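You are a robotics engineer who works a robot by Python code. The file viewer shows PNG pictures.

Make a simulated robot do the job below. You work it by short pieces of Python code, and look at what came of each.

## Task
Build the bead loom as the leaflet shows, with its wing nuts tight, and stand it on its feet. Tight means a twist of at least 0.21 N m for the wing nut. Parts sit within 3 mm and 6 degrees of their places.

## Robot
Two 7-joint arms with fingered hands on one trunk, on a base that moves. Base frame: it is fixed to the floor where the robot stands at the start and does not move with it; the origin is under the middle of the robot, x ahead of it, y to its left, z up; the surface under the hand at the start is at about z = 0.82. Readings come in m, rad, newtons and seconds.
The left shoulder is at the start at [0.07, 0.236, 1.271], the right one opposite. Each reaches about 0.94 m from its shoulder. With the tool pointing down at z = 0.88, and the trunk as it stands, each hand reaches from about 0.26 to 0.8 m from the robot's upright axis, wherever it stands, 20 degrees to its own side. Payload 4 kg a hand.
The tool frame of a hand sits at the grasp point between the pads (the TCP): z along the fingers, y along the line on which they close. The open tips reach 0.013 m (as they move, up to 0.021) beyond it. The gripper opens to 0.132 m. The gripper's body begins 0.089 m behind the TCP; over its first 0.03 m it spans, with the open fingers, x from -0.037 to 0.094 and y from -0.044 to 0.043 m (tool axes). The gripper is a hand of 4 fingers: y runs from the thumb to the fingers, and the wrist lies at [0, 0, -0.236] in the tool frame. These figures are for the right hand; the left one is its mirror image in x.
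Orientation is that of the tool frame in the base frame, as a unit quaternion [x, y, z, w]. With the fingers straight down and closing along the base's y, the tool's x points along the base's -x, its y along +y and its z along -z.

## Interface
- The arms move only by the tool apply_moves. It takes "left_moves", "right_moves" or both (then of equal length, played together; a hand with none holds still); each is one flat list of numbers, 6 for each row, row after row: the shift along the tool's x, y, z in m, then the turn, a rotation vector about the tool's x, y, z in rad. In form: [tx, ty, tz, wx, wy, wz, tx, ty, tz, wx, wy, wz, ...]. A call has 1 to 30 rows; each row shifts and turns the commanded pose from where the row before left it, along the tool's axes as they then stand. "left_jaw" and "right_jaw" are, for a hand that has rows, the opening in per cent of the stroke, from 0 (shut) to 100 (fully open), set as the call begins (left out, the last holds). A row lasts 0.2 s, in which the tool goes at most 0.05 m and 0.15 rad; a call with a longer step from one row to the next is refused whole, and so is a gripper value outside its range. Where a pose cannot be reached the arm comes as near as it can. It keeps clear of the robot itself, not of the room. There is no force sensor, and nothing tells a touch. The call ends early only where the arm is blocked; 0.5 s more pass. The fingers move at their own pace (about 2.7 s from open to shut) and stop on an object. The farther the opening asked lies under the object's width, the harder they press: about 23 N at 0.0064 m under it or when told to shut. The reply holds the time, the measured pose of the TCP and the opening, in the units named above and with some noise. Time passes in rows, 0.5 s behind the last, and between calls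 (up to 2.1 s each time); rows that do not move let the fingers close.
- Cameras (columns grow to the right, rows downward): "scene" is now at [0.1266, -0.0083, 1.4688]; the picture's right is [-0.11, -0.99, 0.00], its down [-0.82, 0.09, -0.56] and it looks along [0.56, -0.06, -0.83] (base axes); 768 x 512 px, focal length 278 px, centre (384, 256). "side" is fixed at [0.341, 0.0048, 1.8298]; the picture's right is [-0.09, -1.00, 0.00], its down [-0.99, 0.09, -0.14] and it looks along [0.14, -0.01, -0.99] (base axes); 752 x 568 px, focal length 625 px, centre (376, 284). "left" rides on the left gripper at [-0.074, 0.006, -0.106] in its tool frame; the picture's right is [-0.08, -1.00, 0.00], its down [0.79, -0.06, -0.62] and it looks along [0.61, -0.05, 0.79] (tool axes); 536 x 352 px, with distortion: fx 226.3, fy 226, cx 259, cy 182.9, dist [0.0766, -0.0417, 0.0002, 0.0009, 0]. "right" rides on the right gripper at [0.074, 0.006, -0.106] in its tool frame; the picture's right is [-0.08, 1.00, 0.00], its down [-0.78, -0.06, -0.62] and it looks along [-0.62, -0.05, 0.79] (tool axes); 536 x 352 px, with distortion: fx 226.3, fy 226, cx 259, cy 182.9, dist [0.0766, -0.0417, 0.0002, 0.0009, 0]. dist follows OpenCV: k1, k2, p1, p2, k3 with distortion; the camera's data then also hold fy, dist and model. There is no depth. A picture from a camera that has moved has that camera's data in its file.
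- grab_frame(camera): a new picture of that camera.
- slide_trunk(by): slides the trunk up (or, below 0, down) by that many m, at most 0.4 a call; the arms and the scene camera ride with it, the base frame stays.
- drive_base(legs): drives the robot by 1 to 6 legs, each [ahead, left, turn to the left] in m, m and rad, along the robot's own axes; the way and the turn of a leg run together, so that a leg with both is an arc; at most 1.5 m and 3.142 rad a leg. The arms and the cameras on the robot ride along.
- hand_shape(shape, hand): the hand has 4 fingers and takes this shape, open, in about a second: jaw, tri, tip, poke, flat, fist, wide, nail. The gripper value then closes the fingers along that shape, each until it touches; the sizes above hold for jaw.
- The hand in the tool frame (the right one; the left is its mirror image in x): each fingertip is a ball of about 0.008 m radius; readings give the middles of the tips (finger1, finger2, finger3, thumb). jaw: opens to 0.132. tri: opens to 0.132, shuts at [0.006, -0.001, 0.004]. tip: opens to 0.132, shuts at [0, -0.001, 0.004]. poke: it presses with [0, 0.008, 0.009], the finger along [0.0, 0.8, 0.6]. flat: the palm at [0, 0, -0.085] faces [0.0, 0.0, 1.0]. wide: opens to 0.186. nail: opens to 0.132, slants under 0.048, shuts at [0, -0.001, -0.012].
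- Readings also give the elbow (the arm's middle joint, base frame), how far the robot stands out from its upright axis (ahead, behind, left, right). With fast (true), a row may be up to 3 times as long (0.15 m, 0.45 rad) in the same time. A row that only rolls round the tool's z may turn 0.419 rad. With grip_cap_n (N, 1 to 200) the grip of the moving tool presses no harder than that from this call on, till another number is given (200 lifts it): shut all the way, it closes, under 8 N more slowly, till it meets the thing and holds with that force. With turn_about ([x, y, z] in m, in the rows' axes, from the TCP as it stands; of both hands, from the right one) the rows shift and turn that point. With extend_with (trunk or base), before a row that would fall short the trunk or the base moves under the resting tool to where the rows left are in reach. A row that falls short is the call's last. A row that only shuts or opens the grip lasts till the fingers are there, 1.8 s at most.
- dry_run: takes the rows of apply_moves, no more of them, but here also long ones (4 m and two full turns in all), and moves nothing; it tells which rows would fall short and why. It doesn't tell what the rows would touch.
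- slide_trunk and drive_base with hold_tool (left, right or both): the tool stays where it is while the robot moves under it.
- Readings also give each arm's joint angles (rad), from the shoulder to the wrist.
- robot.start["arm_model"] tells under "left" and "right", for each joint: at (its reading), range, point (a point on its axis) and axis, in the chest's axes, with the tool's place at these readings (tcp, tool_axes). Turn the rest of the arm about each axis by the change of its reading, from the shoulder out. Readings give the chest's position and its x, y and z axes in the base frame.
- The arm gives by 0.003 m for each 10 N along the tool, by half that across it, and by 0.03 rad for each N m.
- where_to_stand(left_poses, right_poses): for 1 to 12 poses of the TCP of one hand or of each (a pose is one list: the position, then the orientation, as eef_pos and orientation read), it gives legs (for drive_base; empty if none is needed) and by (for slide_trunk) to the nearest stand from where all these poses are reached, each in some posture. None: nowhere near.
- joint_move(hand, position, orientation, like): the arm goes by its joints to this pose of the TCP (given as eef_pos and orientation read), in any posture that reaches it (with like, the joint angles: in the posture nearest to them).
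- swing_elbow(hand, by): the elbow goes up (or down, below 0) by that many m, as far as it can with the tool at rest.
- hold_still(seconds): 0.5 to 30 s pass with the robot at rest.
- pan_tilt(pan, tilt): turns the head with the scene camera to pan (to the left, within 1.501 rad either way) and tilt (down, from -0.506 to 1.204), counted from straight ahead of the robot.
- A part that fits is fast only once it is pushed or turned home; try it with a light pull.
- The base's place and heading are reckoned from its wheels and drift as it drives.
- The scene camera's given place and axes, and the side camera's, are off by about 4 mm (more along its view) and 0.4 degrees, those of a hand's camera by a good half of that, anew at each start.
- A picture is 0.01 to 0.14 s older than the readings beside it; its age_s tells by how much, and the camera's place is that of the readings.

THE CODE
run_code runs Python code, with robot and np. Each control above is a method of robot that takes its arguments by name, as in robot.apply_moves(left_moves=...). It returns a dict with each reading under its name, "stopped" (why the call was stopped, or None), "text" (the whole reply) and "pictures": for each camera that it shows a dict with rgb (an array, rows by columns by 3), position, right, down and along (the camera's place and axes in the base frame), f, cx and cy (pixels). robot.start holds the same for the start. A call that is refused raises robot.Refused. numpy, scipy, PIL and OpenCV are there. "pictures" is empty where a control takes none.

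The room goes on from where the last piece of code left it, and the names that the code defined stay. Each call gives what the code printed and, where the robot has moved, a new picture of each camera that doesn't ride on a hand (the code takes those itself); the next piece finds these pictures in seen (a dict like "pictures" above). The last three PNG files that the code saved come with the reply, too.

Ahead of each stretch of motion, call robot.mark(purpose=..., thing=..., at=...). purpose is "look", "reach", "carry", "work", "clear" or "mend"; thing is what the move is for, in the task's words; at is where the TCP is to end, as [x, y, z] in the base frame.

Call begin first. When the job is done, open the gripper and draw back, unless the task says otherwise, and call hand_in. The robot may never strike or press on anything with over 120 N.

Request:
begin()

```text
The code runs in /workdir/runs/start0.
t: 0.0
left_eef_pos: [0.4562, 0.1599, 1.0603]
left_orientation: [-0.001, 1.0, 0.0, -0.001]
left_opening: 0.132
left_shape: jaw
left_fingertips: [[-0.0227, 0.0737, 0.005], [0.0002, 0.0739, 0.005], [0.0228, 0.0739, 0.0058], [-0.0003, -0.0762, 0.0038]]
left_joint angles: [2.011, 0.656, -1.782, 2.063, -1.461, 0.332, -1.752]
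left_elbow: [0.3371, 0.4214, 1.389]
right_eef_pos: [0.4297, -0.226, 1.088]
right_orientation: [0.0, 1.0, 0.0, -0.001]
right_opening: 0.1316
right_shape: jaw
right_fingertips: [[0.0232, 0.0736, 0.0054], [-0.0005, 0.0744, 0.005], [-0.0229, 0.0737, 0.0052], [0.0003, -0.0749, 0.0041]]
right_joint angles: [2.204, 0.843, -1.899, 2.19, -1.461, 0.424, 1.304]
right_elbow: [0.2807, -0.4743, 1.4125]
trunk travel left (down, up): [-0.75, 0.19]
robot x, y, heading: [0.0014, 0.0018, 0.002]
stands out: [0.558, 0.288, 0.494, 0.55]
chest position: [0.0043, -0.0001, 1.2699]
chest axes: [[1.0, 0.0, -0.0033], [0.0, 1.0, 0.0003], [0.0033, -0.0003, 1.0]]
head pan, tilt: [-0.112, 0.97]
at 0 s; pictures: scene, side
```

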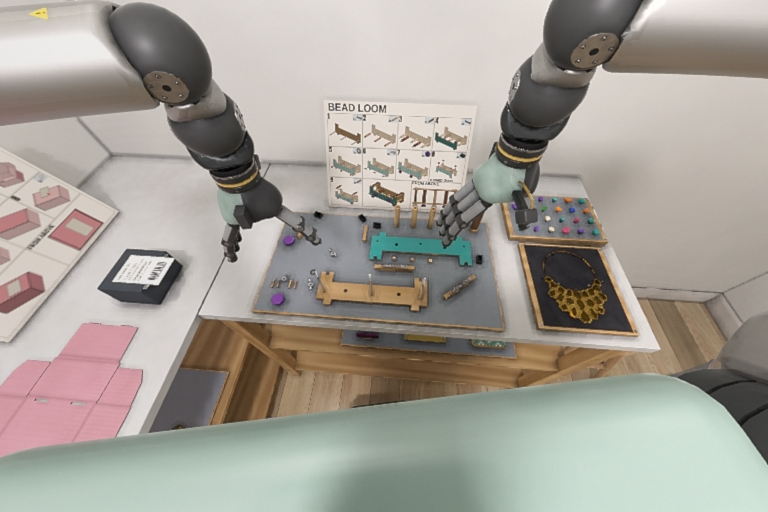

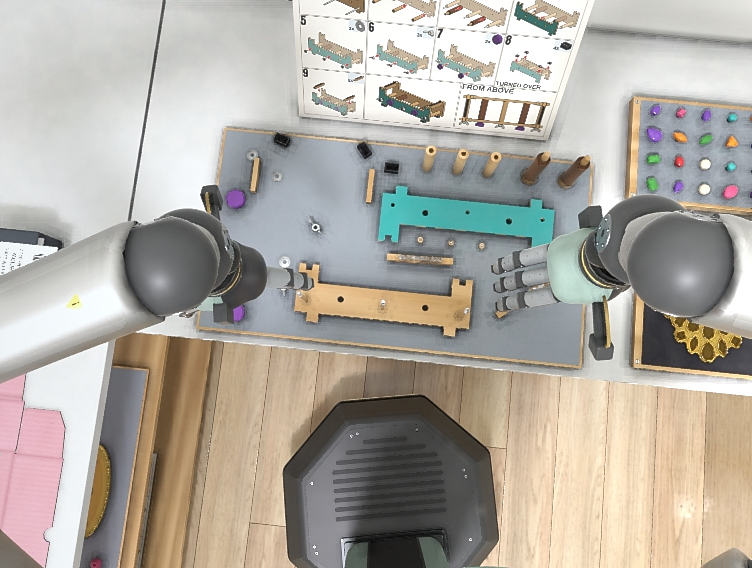

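```python
from PIL import Image
import os
print(robot.start.keys())
print(os.getcwd())
P=robot.start['pictures']
for k,v in P.items(): print(k,{a:b for a,b in v.items() if a!='rgb'})
def crop(rgb,box,s,name):
    im=Image.fromarray(rgb).crop(box); im=im.resize((int(im.width*s),int(im.height*s)),Image.LANCZOS); im.save(name); return name
crop(P['scene']['rgb'],(315,90,490,220),7,'a.png')
l=robot.grab_frame(camera='left'); r=robot.grab_frame(camera='right')
print(l.keys(), l['text'])
Image.fromarray(l['pictures']['left']['rgb']).resize((1072,704),Image.LANCZOS).save('l.png')
Image.fromarray(r['pictures']['right']['rgb']).resize((1072,704),Image.LANCZOS).save('r.png')
print(robot.start['arm_model'])
```

```text
dict_keys(['stopped', 'text', 't', 'left_eef_pos', 'left_orientation', 'left_opening', 'left_shape', 'left_fingertips', 'left_joint angles', 'left_elbow', 'right_eef_pos', 'right_orientation', 'right_opening', 'right_shape', 'right_fingertips', 'right_joint angles', 'right_elbow', 'trunk travel left (down, up)', 'robot x, y, heading', 'stands out', 'chest position', 'chest axes', 'head pan, tilt', 'pictures', 'arm_model'])
/workdir/runs/start0
scene {'position': array([ 0.1266, -0.0083,  1.4688]), 'right': array([-1.110e-01, -9.938e-01,  1.000e-04]), 'down': array([-0.822 ,  0.0918, -0.562 ]), 'along': array([ 0.5585, -0.0625, -0.8271]), 'f': 277.5, 'cx': 384.0, 'cy': 256.0, 'age_s': 0.033}
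right {'position': array([ 0.3571, -0.2193,  1.1945]), 'right': array([7.77e-02, 9.97e-01, 4.00e-04]), 'down': array([ 0.7854, -0.0615,  0.6159]), 'along': array([ 0.6141, -0.0476, -0.7878]), 'f': 226.3, 'cx': 259.0, 'cy': 182.9, 'fy': 226.0, 'dist': array([ 0.0766, -0.0417,  0.0002,  0.0009,  0.    ]), 'model': 'radial', 'age_s': 0.04}
left {'position': array([0.5298, 0.1678, 1.1646]), 'right': array([ 7.69e-02, -9.97e-01, -7.00e-04]), 'down': array([-0.784 , -0.0609,  0.6179]), 'along': array([-0.6161, -0.047 , -0.7862]), 'f': 226.3, 'cx': 259.0, 'cy': 182.9, 'fy': 226.0, 'dist': array([ 0.0766, -0.0417,  0.0002,  0.0009,  0.    ]), 'model': 'radial', 'age_s': 0.04}
side {'position': array([0.341 , 0.0048, 1.8298]), 'right': array([-0.0884, -0.9961,  0.    ]), 'down': array([-0.9866,  0.0876, -0.1373]), 'along': array([ 0.1368, -0.0121, -0.9905]), 'f': 625.4, 'cx': 376.0, 'cy': 284.0, 'age_s': 0.075}
dict_keys(['stopped', 'text', 'taken', 'pictures']) taken
{'left': {'at': [2.01027, 0.65572, -1.78268, 2.0635, -1.46067, 0.33144, -1.75231], 'range': [[-1.15192, 2.96706], [-0.40143, 2.56563], [-2.56563, 2.56563], [0.03491, 2.51327], [-1.46608, 1.46608], [-2.00713, 2.00713], [-3.00197, 3.00197]], 'point': [[0.0658, 0.1626, 0.0005], [0.0658, 0.2358, 0.0004], [0.1404, 0.2994, 0.0358], [0.3343, 0.4233, 0.1204], [0.4237, 0.1566, 0.102], [0.4492, 0.1612, 0.0279], [0.4495, 0.1612, -0.0271]], 'axis': [[0.0, -1.0, 0.0003], [-0.4285, 0.0002, 0.9035], [-0.7161, -0.6098, -0.3395], [0.3031, 0.1664, -0.9383], [-0.9283, -0.1708, -0.3302], [-0.1806, 0.9836, -0.001], [-0.0052, 0.0001, 1.0]], 'slides': [False, False, False, False, False, False, False], 'tcp': [0.4504, 0.1612, -0.2084], 'tool_axes': [[-1.0, 0.0, -0.0052], [0.0, 1.0, -0.0001], [0.0052, -0.0001, -1.0]]}, 'right': {'at': [2.20435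, 0.8423, -1.89805, 2.19109, -1.46084, 0.42377, 1.30359], 'range': [[-1.15192, 2.96706], [-0.40143, 2.56563], [-2.56563, 2.56563], [0.03491, 2.51327], [-1.46608, 1.46608], [-2.00713, 2.00713], [-3.00197, 3.00197]], 'point': [[0.0658, -0.1619, 0.0005], [0.0658, -0.2352, 0.0006], [0.1215, -0.3129, 0.0418], [0.2755, -0.4746, 0.1432], [0.389, -0.2169, 0.1286], [0.4205, -0.2255, 0.0573], [0.4208, -0.2255, 0.0023]], 'axis': [[0.0, -1.0, 0.0003], [0.5947, -0.0002, -0.8039], [0.5352, -0.7461, 0.3961], [-0.3703, 0.2142, 0.9039], [0.8768, -0.2407, 0.4163], [0.2643, 0.9644, 0.0011], [0.0057, -0.0005, -1.0]], 'slides': [False, False, False, False, False, False, False], 'tcp': [0.4218, -0.2256, -0.1791], 'tool_axes': [[-1.0, 0.0003, -0.0057], [0.0003, 1.0, -0.0005], [0.0057, -0.0005, -1.0]]}}
at 0 s; pictures: a.png, l.png, r.png
```

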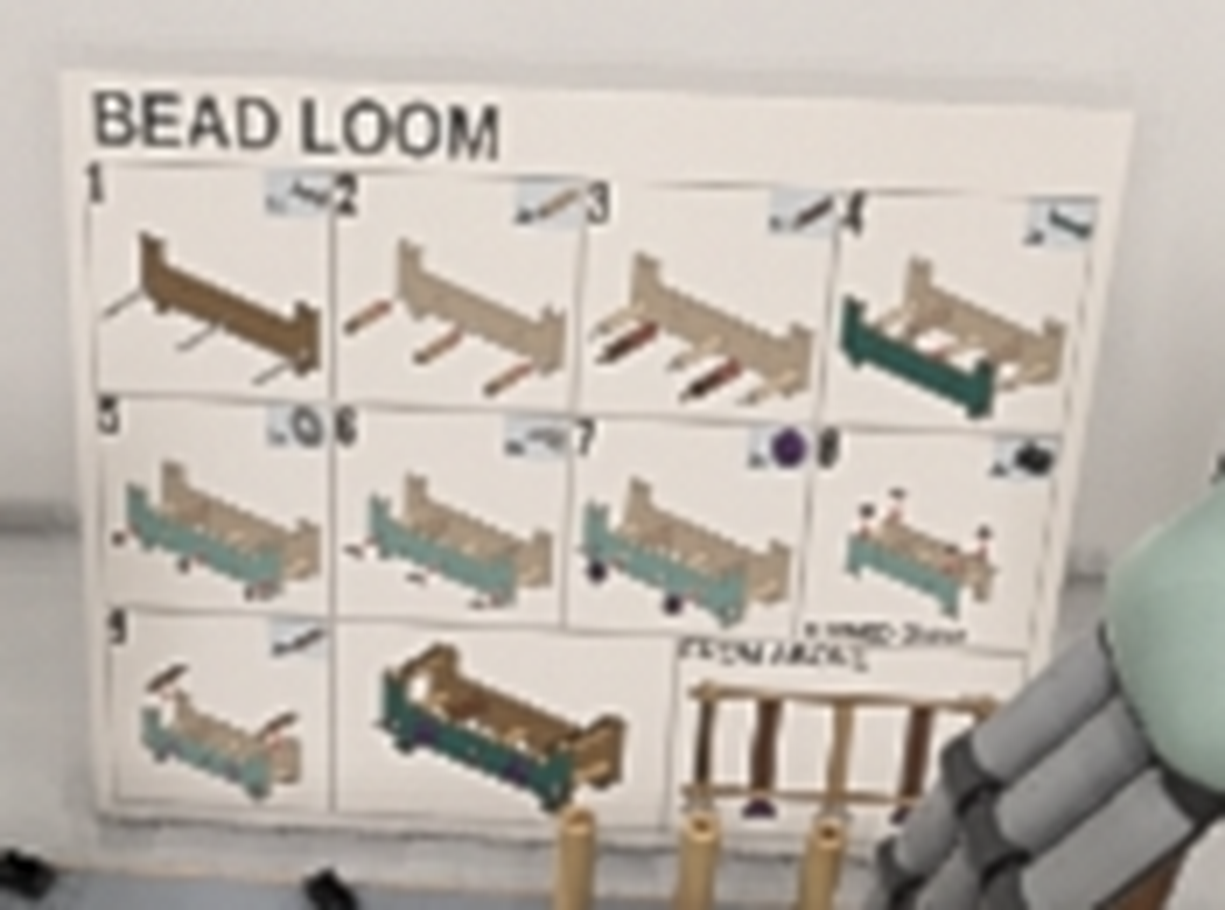

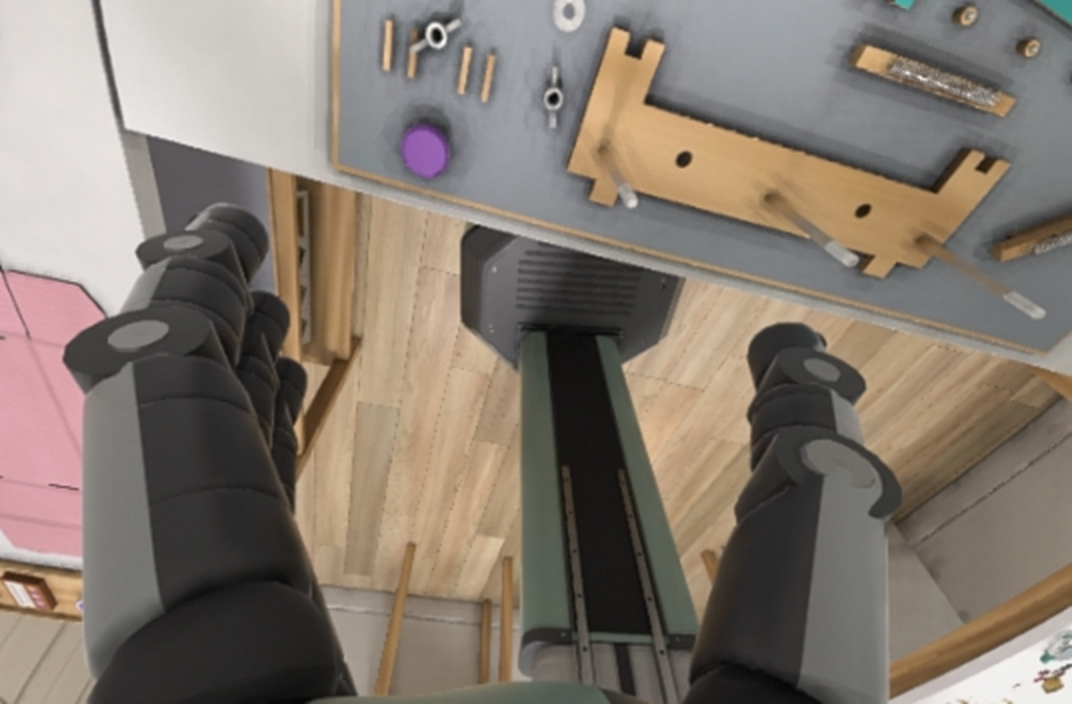

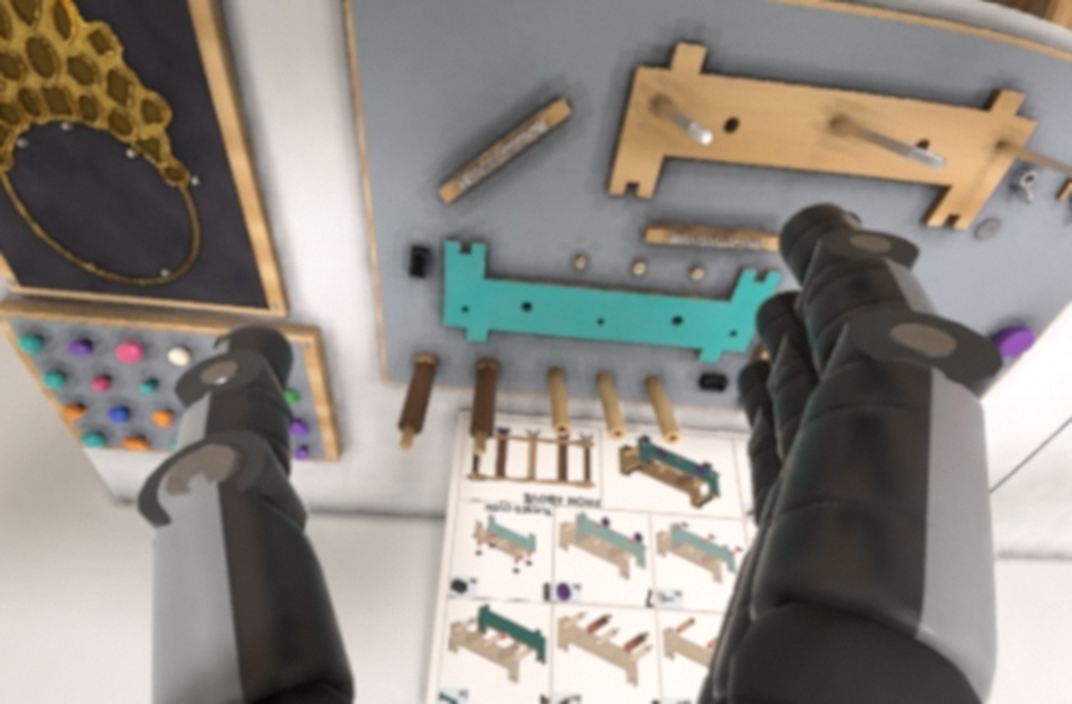

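```python
import cv2
def grab(cam,n=1):
    ps=[robot.grab_frame(camera=cam)['pictures'][cam] for i in range(n)]
    p=dict(ps[-1]); p['rgb']=np.clip(np.mean([q['rgb'].astype(float) for q in ps],0)+.5,0,255).astype(np.uint8)
    return p
S0=grab('side',8); C0=grab('scene',8); R0=grab('right',8); L0=grab('left',8)
crop(S0['rgb'],(285,0,595,145),5,'a.png')
crop(S0['rgb'],(190,120,400,345),5,'b.png')
crop(S0['rgb'],(370,130,610,370),5,'c.png')
```

```text
at 0 s; pictures: a.png, b.png, c.png
```

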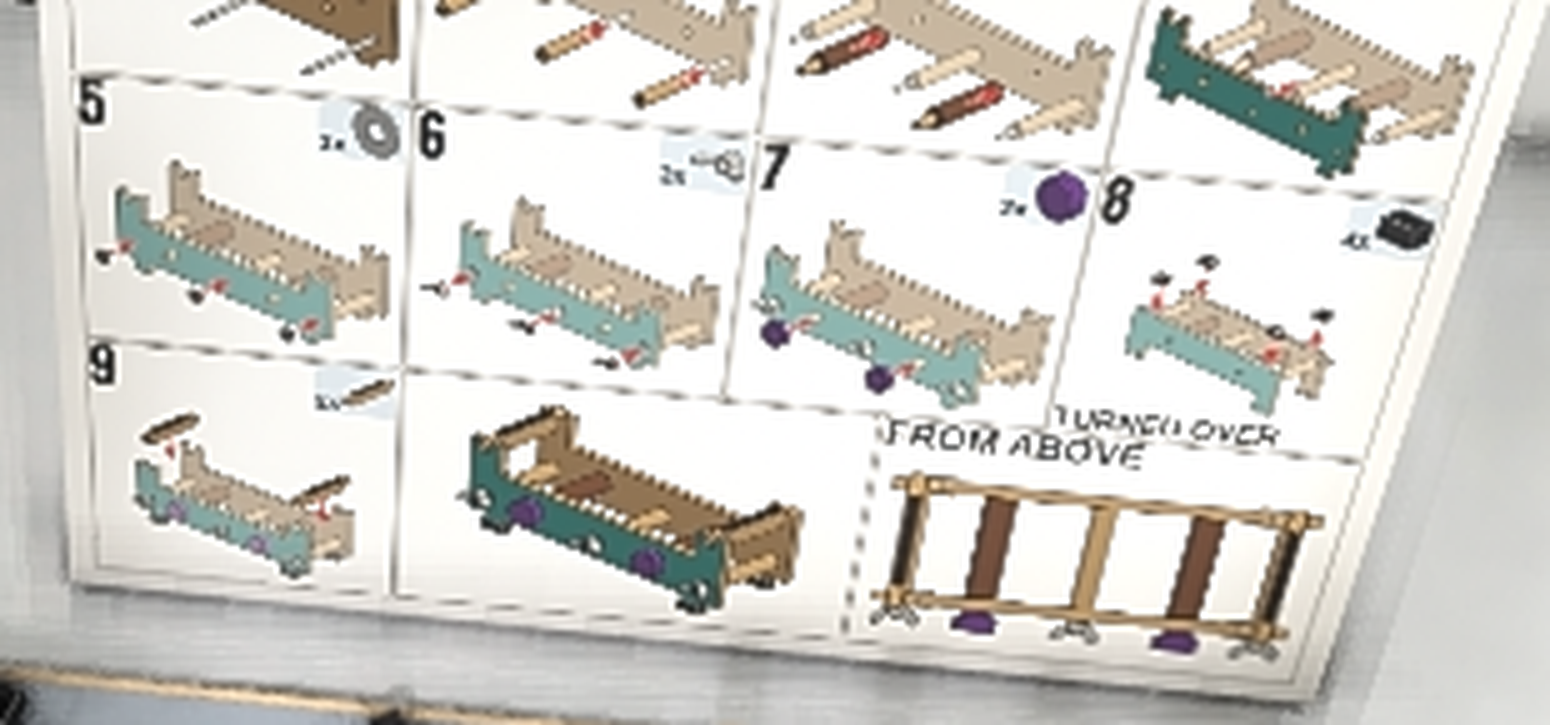

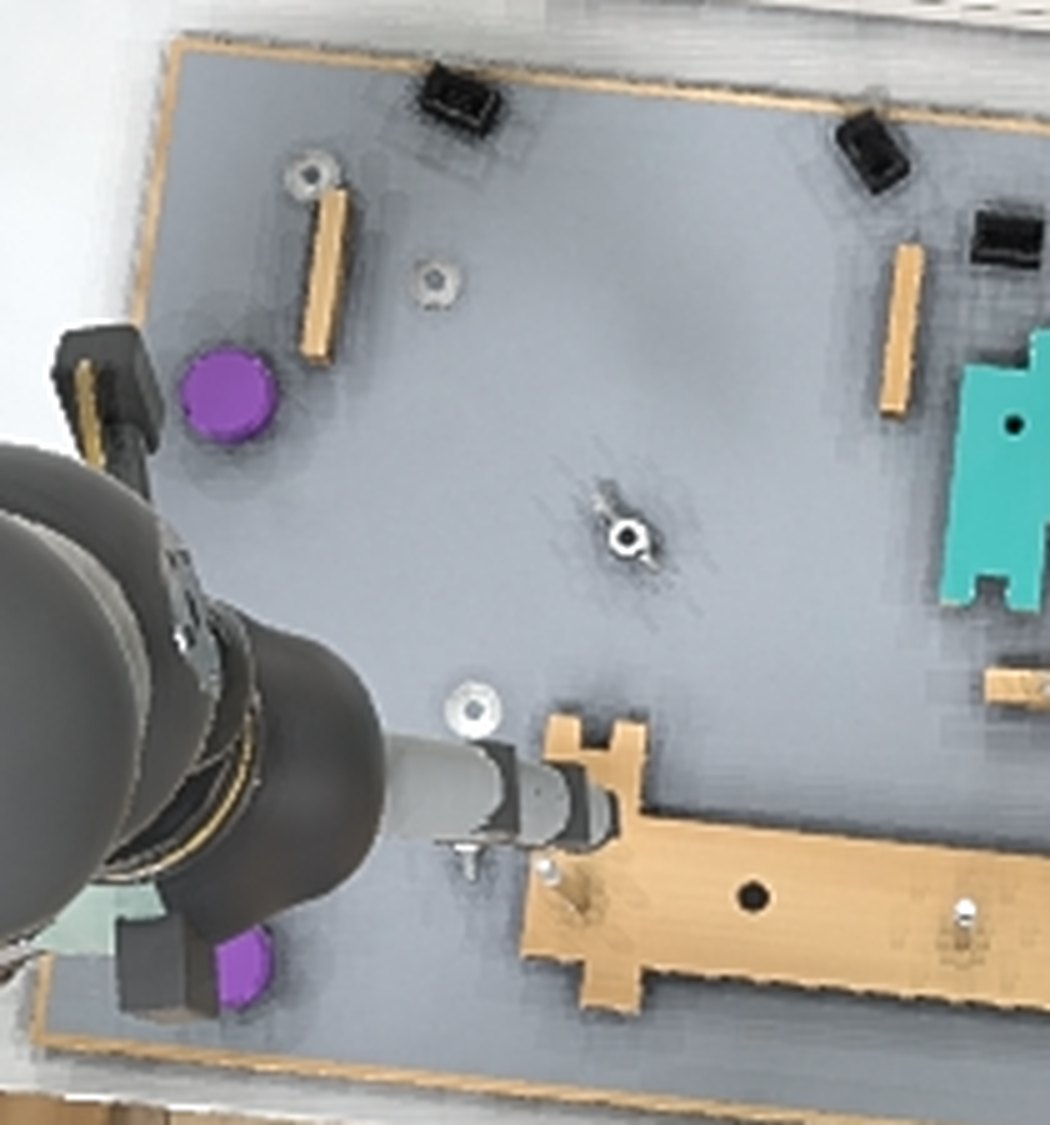

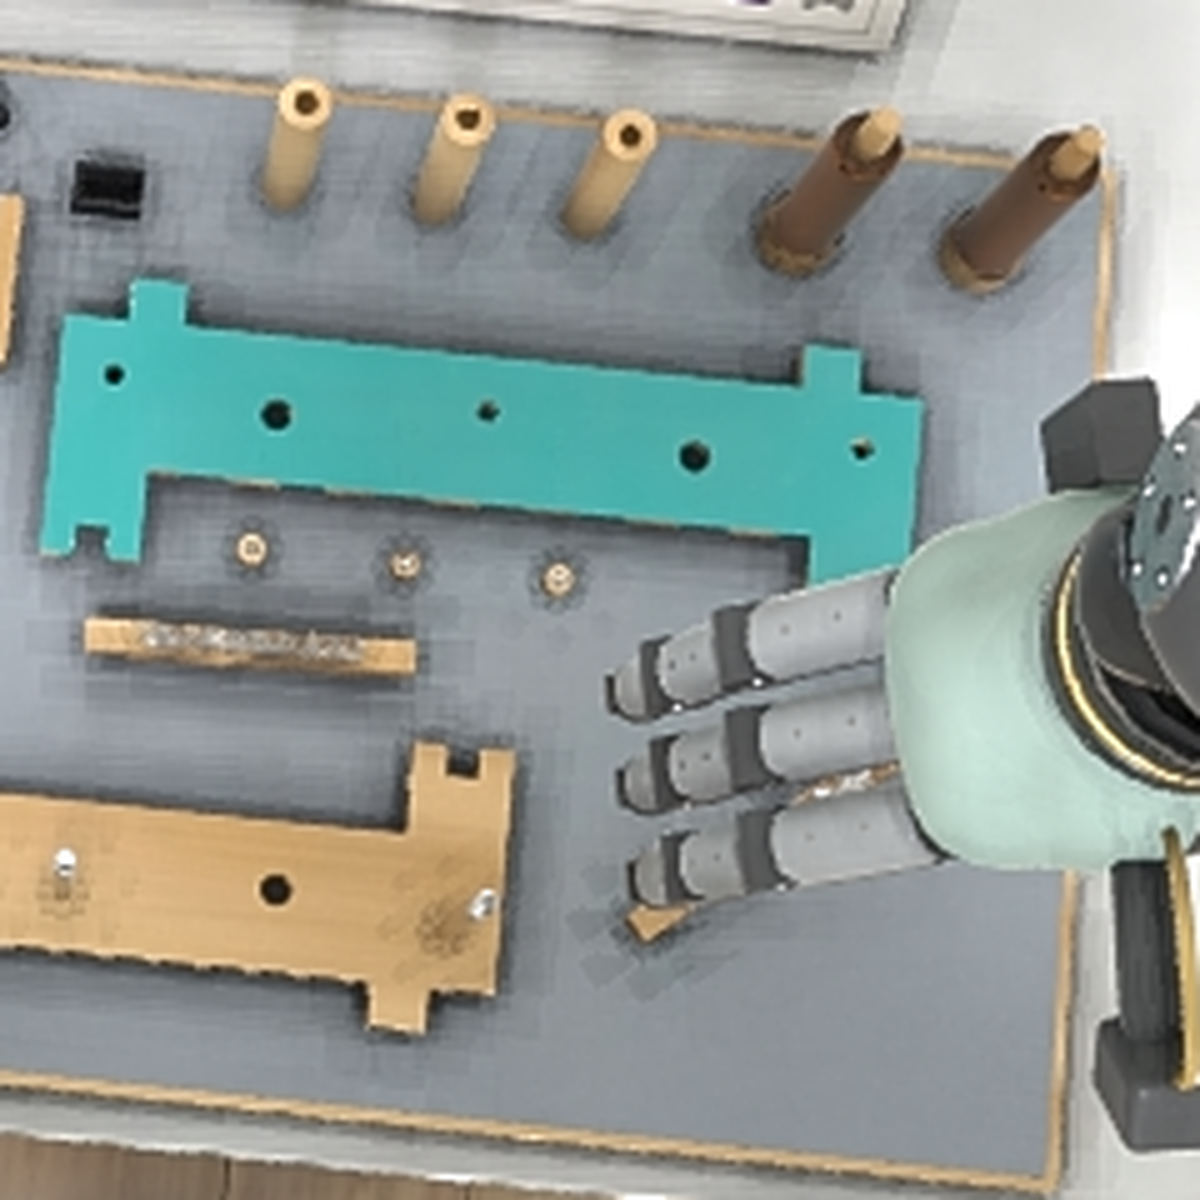

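```python
crop(L0['rgb'],(160,0,350,120),7,'a.png')
crop(C0['rgb'],(250,195,510,335),6,'b.png')
crop(R0['rgb'],(190,10,420,240),5,'c.png')
```

```text
at 0 s; pictures: a.png, b.png, c.png
```

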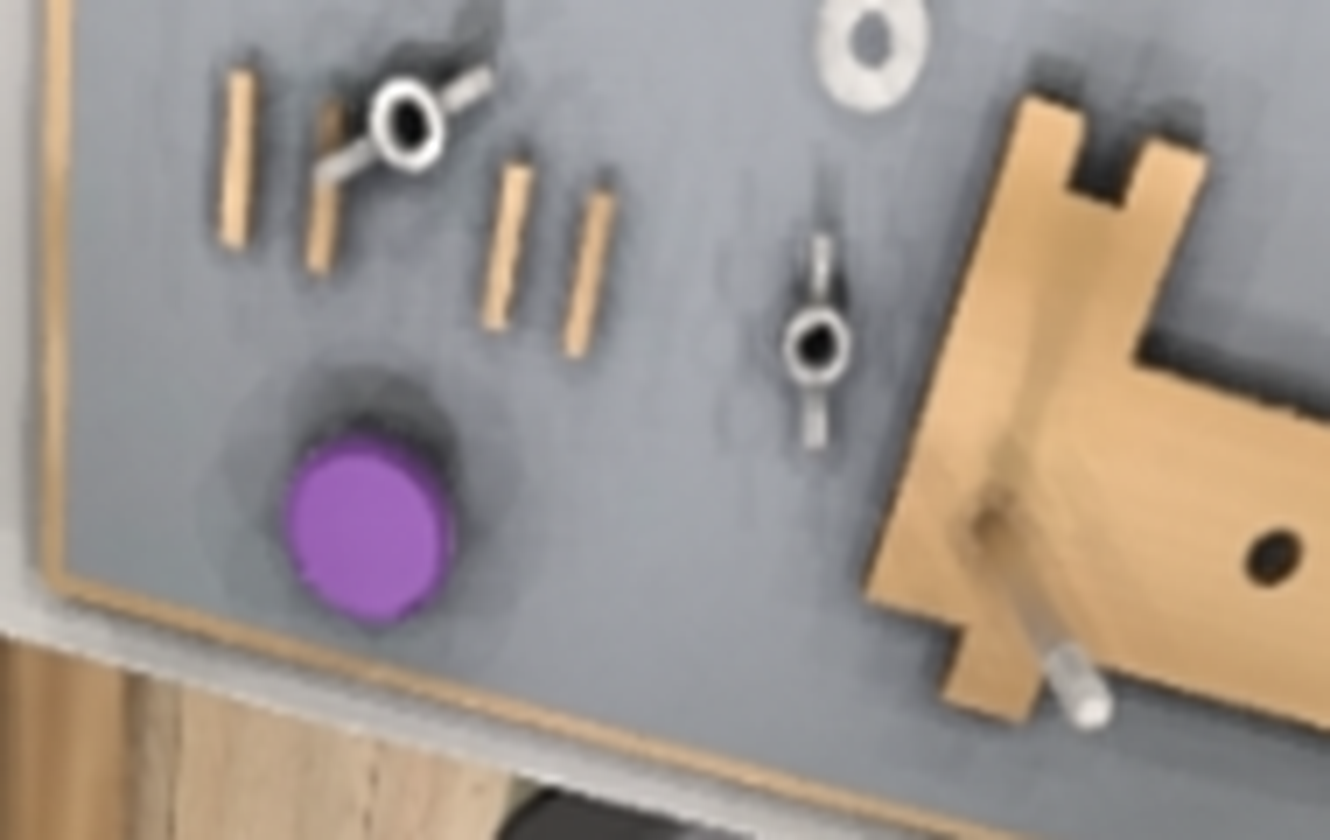

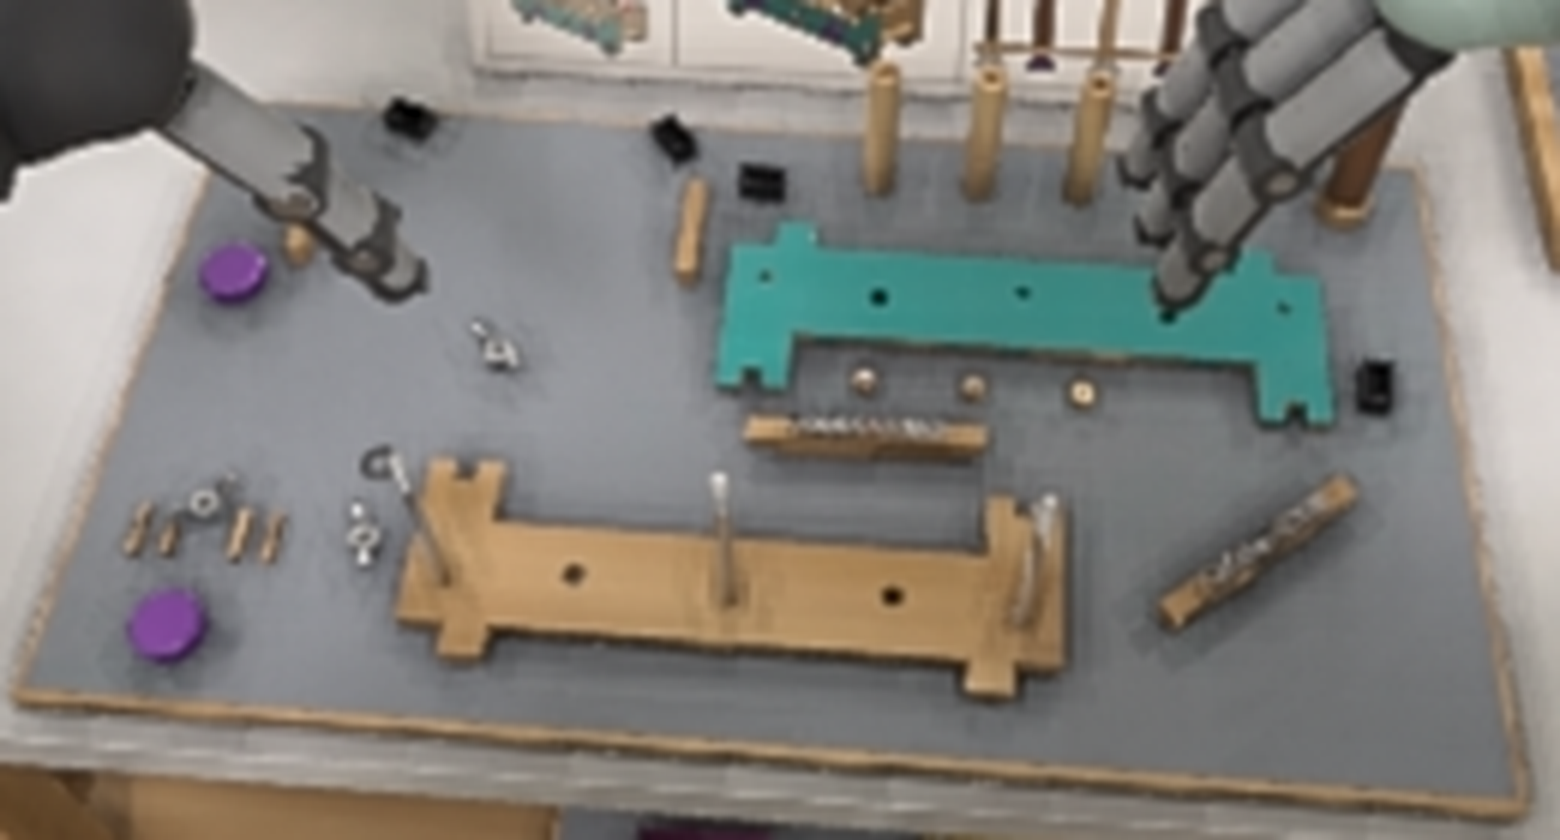

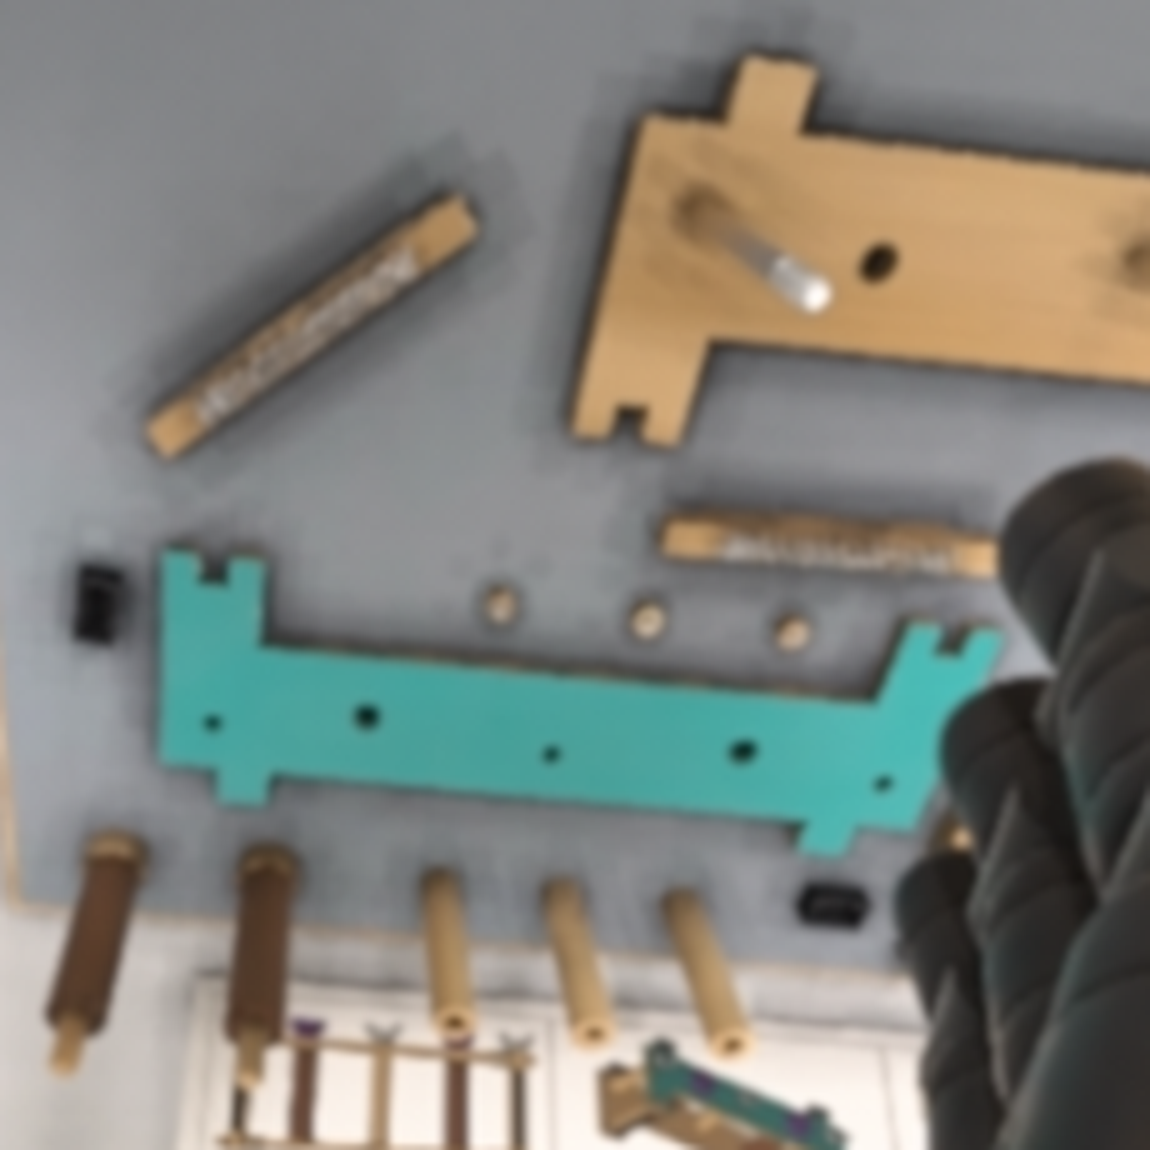

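```python
from scipy.spatial.transform import Rotation as Rot
from scipy.optimize import least_squares
from PIL import ImageDraw
np.set_printoptions(precision=4,suppress=True,linewidth=160)
def camR(p):
    M=np.array([p['right'],p['down'],p['along']]).T
    u,s,vt=np.linalg.svd(M); return u@vt
def Kd(p):
    return np.array([[p['f'],0,p['cx']],[0,p.get('fy',p['f']),p['cy']],[0,0,1.]]), np.array(p.get('dist',np.zeros(5)),float)
def ray(p,uv):
    K,d=Kd(p)
    n=cv2.undistortPointsIter(np.array([[uv]],float),K,d,None,None,(cv2.TERM_CRITERIA_COUNT|cv2.TERM_CRITERIA_EPS,50,1e-9))[0,0]
    v=camR(p)@np.array([n[0],n[1],1.]); return v/np.linalg.norm(v)
def proj(p,X):
    X=np.atleast_2d(np.array(X,float)); K,d=Kd(p)
    c=(X-p['position'])@camR(p)
    uv,_=cv2.projectPoints(c,np.zeros(3),np.zeros(3),K,d); uv=uv[:,0]
    return uv if len(uv)>1 else uv[0]
def onz(p,uv,z):
    v=ray(p,uv); return p['position']+v*(z-p['position'][2])/v[2]
def tri(*obs):
    A=np.zeros((3,3));b=np.zeros(3)
    for p,uv in obs:
        v=ray(p,uv);M=np.eye(3)-np.outer(v,v);A+=M;b+=M@p['position']
    X=np.linalg.solve(A,b)
    X=least_squares(lambda X:np.concatenate([proj(p,X)-uv for p,uv in obs]),X).x
    return X,[np.round(proj(p,X)-uv,1) for p,uv in obs]
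def cc(box,s,xy): # crop coords -> pixel coords (pixel centres at integers)
    return np.array([box[0]+xy[0]/s-.5,box[1]+xy[1]/s-.5])
def darkc(p,uv,r=4):
    g=cv2.cvtColor(p['rgb'],cv2.COLOR_RGB2GRAY).astype(float)
    u,v=np.round(uv).astype(int)
    for it in range(3):
        w=g[v-r:v+r+1,u-r:u+r+1]; bg=np.median(np.r_[w[0],w[-1],w[:,0],w[:,-1]])
        m=np.clip(bg-w-0.2*(bg-w.min()),0,None); yy,xx=np.mgrid[-r:r+1,-r:r+1]
        c=np.array([u+(m*xx).sum()/m.sum(),v+(m*yy).sum()/m.sum()]); u,v=np.round(c).astype(int)
    return c
bS1=(190,120);bS2=(370,130);bC=(250,195);bR=(190,10);bL=(160,0)
F={}
F['wh1']=[(S0,darkc(S0,cc(bS1,5,(752,896)),5)),(C0,darkc(C0,cc(bC,6,(574,573)))),(L0,darkc(L0,cc(bL,7,(1273,557)),6))]
F['wh2']=[(S0,darkc(S0,cc(bS2,5,(275,889)),5)),(C0,darkc(C0,cc(bC,6,(892,596)))),(R0,darkc(R0,cc(bR,5,(878,262)),6)),(L0,darkc(L0,(431,105),6))]
F['t1']=[(S0,darkc(S0,cc(bS2,5,(114,374)))),(C0,darkc(C0,cc(bC,6,(765,274)),3)),(R0,darkc(R0,cc(bR,5,(883,783))))]
F['t2']=[(S0,darkc(S0,cc(bS2,5,(276,414)),5)),(C0,darkc(C0,cc(bC,6,(878,297)),3)),(R0,darkc(R0,cc(bR,5,(742,751)),5))]
F['t3']=[(S0,darkc(S0,cc(bS2,5,(487,411)))),(C0,darkc(C0,cc(bC,6,(1022,292)),3)),(R0,darkc(R0,cc(bR,5,(551,753))))]
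F['t4']=[(S0,darkc(S0,cc(bS2,5,(694,456)),5)),(R0,darkc(R0,cc(bR,5,(367,716)),5))]
F['t5']=[(S0,darkc(S0,cc(bS2,5,(861,450)))),(C0,darkc(C0,cc(bC,6,(1283,307)),3)),(R0,darkc(R0,cc(bR,5,(212,722))))]
F['rodL']=[(S0,cc(bS1,5,(546,868))),(C0,cc(bC,6,(394,458))),(L0,cc(bL,7,(1091,708)))]
F['rodM']=[(S0,cc(bS1,5,(965,911))),(C0,cc(bC,6,(719,482))),(L0,(425,129.5)),(R0,(468.5,80))]
F['rodR']=[(S0,cc(bS2,5,(485,902))),(C0,cc(bC,6,(1049,501))),(R0,cc(bR,5,(814,294))),(L0,(518.5,156))]
F['tube1']=[(S0,cc(bS2,5,(306,103))),(R0,cc(bR,5,(731,1044))),(C0,cc(bC,6,(884,70)))]
F['tube2']=[(S0,cc(bS2,5,(468,120))),(R0,cc(bR,5,(594,1033))),(C0,cc(bC,6,(990,76)))]
F['tube3']=[(S0,cc(bS2,5,(630,135))),(R0,cc(bR,5,(455,1022))),(C0,cc(bC,6,(1100,83)))]
F['rol1']=[(S0,cc(bS2,5,(884,123))),(R0,cc(bR,5,(249,1078)))]
F['rol2']=[(S0,cc(bS2,5,(1088,139))),(R0,cc(bR,5,(64,1066)))]
F['wash1']=[(S0,cc(bS1,5,(473,709))),(L0,cc(bL,7,(871,42))),(C0,cc(bC,6,(380,463)))]
F['nutA']=[(S0,cc(bS1,5,(627,537))),(C0,cc(bC,6,(499,351)))]
F['nutB']=[(L0,cc(bL,7,(817,345))),(C0,cc(bC,6,(363,541)))]
F['nutC']=[(L0,cc(bL,7,(408,124))),(C0,cc(bC,6,(204,501)))]
F['knob1']=[(L0,cc(bL,7,(365,535))),(C0,cc(bC,6,(167,621)))]
F['knob2']=[(S0,cc(bS1,5,(228,393))),(C0,cc(bC,6,(233,268)))]
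F['peg1']=[(S0,cc(bS2,5,(252,548))),(R0,cc(bR,5,(792,634))),(C0,cc(bC,6,(864,377)))]
F['wcorner']=[(S0,cc(bS1,5,(521,955))),(L0,cc(bL,7,(866,594))),(C0,cc(bC,6,(398,616)))]
for k,o in F.items(): print(k,*tri(*o))
```

```text
wh1 [0.458  0.0528 0.8398] [array([-0.7,  0.6]), array([0.3, 0.1]), array([ 0.5, -0.3])]
wh2 [ 0.4332 -0.0797  0.8414] [array([-0.7, -0. ]), array([ 0.5, -0.4]), array([-0.1, -0.6]), array([ 0.3, -0.2])]
t1 [ 0.6032 -0.0441  0.8477] [array([-0.5,  0.1]), array([ 0.8, -0.9]), array([-0.1, -0.5])]
t2 [ 0.5857 -0.0952  0.8467] [array([-0.4, -0. ]), array([ 0.6, -0.9]), array([-0.1, -0.6])]
t3 [ 0.5807 -0.163   0.8472] [array([-0.5, -0.2]), array([ 0.8, -0.9]), array([ 0. , -0.7])]
t4 [ 0.5591 -0.2277  0.8505] [array([ 0.1, -0.1]), array([ 0.1, -0.1])]
t5 [ 0.5574 -0.2817  0.848 ] [array([-0.3, -0.4]), array([ 1.1, -0.8]), array([ 0.4, -0.9])]
rodL [0.4599 0.1072 0.9404] [array([-1.2,  0.5]), array([0.4, 0.3]), array([ 0.7, -0.2])]
rodM [ 0.4377 -0.0114  0.9408] [array([-1.1, -0.1]), array([ 0.4, -0.3]), array([0.4, 0.1]), array([-0.3, -0.4])]
rodR [ 0.4158 -0.1305  0.9413] [array([-0.7, -0.4]), array([ 0.6, -0.2]), array([ 0.1, -0.9]), array([ 0.4, -0.4])]
tube1 [ 0.6655 -0.1069  0.9134] [array([-0.5,  0.1]), array([-0. , -0.4]), array([ 0.9, -0.8])]
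tube2 [ 0.6556 -0.1552  0.914 ] [array([-0.6, -0. ]), array([ 0. , -0.5]), array([ 1.2, -0.8])]
tube3 [ 0.6466 -0.204   0.9138] [array([-0.6,  0. ]), array([-0. , -0.5]), array([ 1., -1.])]
rol1 [ 0.632  -0.2719  0.9486] [array([ 0.3, -0.1]), array([ 0.3, -0.1])]
rol2 [ 0.6219 -0.3302  0.9486] [array([-0.,  0.]), array([-0.,  0.])]
wash1 [0.5274 0.1388 0.8316] [array([-0.7,  1. ]), array([ 0.7, -0.5]), array([-0.2,  0.1])]
nutA [0.5805 0.0836 0.8351] [array([-0.2,  0. ]), array([ 0.3, -0.1])]
nutB [0.4856 0.1433 0.8371] [array([ 0.1, -0. ]), array([-0.1,  0.1])]
nutC [0.5111 0.2133 0.8399] [array([ 0.3, -0.1]), array([-0.7,  0.2])]
knob1 [0.4512 0.2221 0.8471] [array([ 0.7, -0.2]), array([-1.3,  0.2])]
knob2 [0.6382 0.2086 0.8414] [array([-0.1,  0. ]), array([ 0.1, -0. ])]
peg1 [ 0.5442 -0.0834  0.8409] [array([-0.5, -0. ]), array([-0. , -0.2]), array([ 0.8, -0.4])]
wcorner [0.4465 0.1278 0.8392] [array([-0.6,  0.4]), array([ 0.8, -0.3]), array([-0.4,  0.3])]
at 0 s; pictures: none, as the robot has not moved
```

```python
for cam in ['right','left']:
    for i in range(4):
        p=robot.grab_frame(camera=cam)['pictures'][cam]; print(cam,p['position'],p['along'],p['right'],p['age_s'])
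print(repr(robot.start['right_eef_pos']),robot.start['right_orientation'])
AM=robot.start['arm_model']
def fk(hand,q,chest=None,allpts=False):
    m=AM[hand]; R=np.eye(3); t=np.zeros(3); pts=[]
    for i in range(7):
        a=np.array(m['axis'][i]);a=a/np.linalg.norm(a);p=np.array(m['point'][i])
        pts.append(R@p+t)
        Ri=Rot.from_rotvec(a*(q[i]-m['at'][i])).as_matrix()
        t=R@(p-Ri@p)+t; R=R@Ri
    cp=np.array(robot.start['chest position']) if chest is None else chest
    cR=np.array(robot.start['chest axes']).T
    T=np.array(m['tool_axes']).T
    pos=cp+cR@(R@np.array(m['tcp'])+t); Ro=cR@R@T
    if allpts: return pos,Ro,[cp+cR@p for p in pts]
    return pos,Ro
for h in ['left','right']:
    print(fk(h,robot.start[h+'_joint angles'],allpts=True))
def ortho(p,z,x0,x1,y0,y1,res):
    xs=np.arange(x1,x0,-res); ys=np.arange(y1,y0,-res)
    X,Y=np.meshgrid(xs,ys,indexing='ij'); W=np.stack([X.ravel(),Y.ravel(),np.full(X.size,z)],1)
    K,d=Kd(p); c=(W-p['position'])@camR(p); n=c[:,:2]/c[:,2:]
    r2=(n**2).sum(1,keepdims=True); bad=(r2[:,0]>2.3)|(c[:,2]<=0)
    m=n*(1+d[0]*r2+d[1]*r2**2)
    m[:,0]+=2*d[2]*n[:,0]*n[:,1]+d[3]*(r2[:,0]+2*n[:,0]**2); m[:,1]+=d[2]*(r2[:,0]+2*n[:,1]**2)+2*d[3]*n[:,0]*n[:,1]
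    u=(K[0,0]*m[:,0]+K[0,2]); v=(K[1,1]*m[:,1]+K[1,2]); u[bad]=-99
    return cv2.remap(p['rgb'],u.reshape(X.shape).astype(np.float32),v.reshape(X.shape).astype(np.float32),cv2.INTER_CUBIC)
def orthoimg(p,z,x0,x1,y0,y1,res,name,grid=0.02,marks=()):
    im=Image.fromarray(ortho(p,z,x0,x1,y0,y1,res)); d=ImageDraw.Draw(im)
    for x in np.arange(np.ceil(x0/grid)*grid,x1,grid):
        d.line([(0,(x1-x)/res),(8,(x1-x)/res)],fill=(255,0,0)); d.text((10,(x1-x)/res-5),'%.3f'%x,fill=(255,0,0))
        for y in np.arange(np.ceil(y0/grid)*grid,y1,grid):
            u,v=(y1-y)/res,(x1-x)/res; d.rectangle([u-.5,v-.5,u+.5,v+.5],fill=(255,0,0))
    for y in np.arange(np.ceil(y0/grid)*grid,y1,grid):
        d.line([((y1-y)/res,0),((y1-y)/res,8)],fill=(255,0,0)); d.text(((y1-y)/res-14,10),'%.3f'%y,fill=(255,0,0))
    for m in marks:
        u,v=(y1-m[1])/res,(x1-m[0])/res
        if len(m)>2 and m[2]>0: r=m[2]/res; d.ellipse([u-r,v-r,u+r,v+r],outline=(0,255,0))
        else: d.line([(u-6,v),(u+6,v)],fill=(0,255,0)); d.line([(u,v-6),(u,v+6)],fill=(0,255,0))
    if name: im.save(name)
    return im
orthoimg(S0,0.838,0.32,0.80,-0.40,0.30,0.00045,'a.png')
# leaflet corners
print(tri((S0,(299.5,117)),(C0,cc((315,90),7,(97,812)))))
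print(tri((S0,cc((285,0),5,(80,75))),(C0,cc((315,90),7,(95,396)))))
```

```text
right [ 0.3571 -0.2193  1.1945] [ 0.6141 -0.0476 -0.7878] [0.0777 0.997  0.0004] 0.04
right [ 0.3571 -0.2193  1.1945] [ 0.6141 -0.0476 -0.7878] [0.0777 0.997  0.0004] 0.04
right [ 0.3571 -0.2193  1.1945] [ 0.6141 -0.0476 -0.7878] [0.0777 0.997  0.0004] 0.04
right [ 0.3571 -0.2193  1.1945] [ 0.6141 -0.0476 -0.7878] [0.0777 0.997  0.0004] 0.04
left [0.5298 0.1678 1.1646] [-0.6161 -0.047  -0.7862] [ 0.0769 -0.997  -0.0007] 0.04
left [0.5298 0.1678 1.1646] [-0.6161 -0.047  -0.7862] [ 0.0769 -0.997  -0.0007] 0.04
left [0.5298 0.1678 1.1646] [-0.6161 -0.047  -0.7862] [ 0.0769 -0.997  -0.0007] 0.04
left [0.5298 0.1678 1.1646] [-0.6161 -0.047  -0.7862] [ 0.0769 -0.997  -0.0007] 0.04
[0.4297, -0.226, 1.088] [0.0, 1.0, 0.0, -0.001]
(array([0.4543, 0.1611, 1.0606]), array([[-1.    , -0.0009,  0.0025],
       [-0.0009,  1.    , -0.0004],
       [-0.0025, -0.0004, -1.    ]]), [array([0.0701, 0.1625, 1.2702]), array([0.0701, 0.2357, 1.2702]), array([0.1448, 0.2993, 1.3054]), array([0.3389, 0.4232, 1.3895]), array([0.4284, 0.1566, 1.3711]), array([0.4537, 0.1612, 1.2969]), array([0.4538, 0.1612, 1.2419])])
(array([ 0.4256, -0.226 ,  1.0891]), array([[-1.    ,  0.0027,  0.0013],
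       [ 0.0027,  1.    ,  0.    ],
       [-0.0013,  0.    , -1.    ]]), [array([ 0.0701, -0.162 ,  1.2701]), array([ 0.0701, -0.2353,  1.2702]), array([ 0.1259, -0.3131,  1.3112]), array([ 0.2802, -0.4749,  1.4118]), array([ 0.3941, -0.2174,  1.3969]), array([ 0.4253, -0.2261,  1.3255]), array([ 0.4254, -0.226 ,  1.2705])])
(array([0.7728, 0.096 , 0.8278]), [array([-0.3,  0.1]), array([ 0.6, -0.1])])
(array([0.8656, 0.0703, 0.9764]), [array([-0.7,  0.1]), array([ 1.4, -0.2])])
at 0 s; pictures: a.png
```

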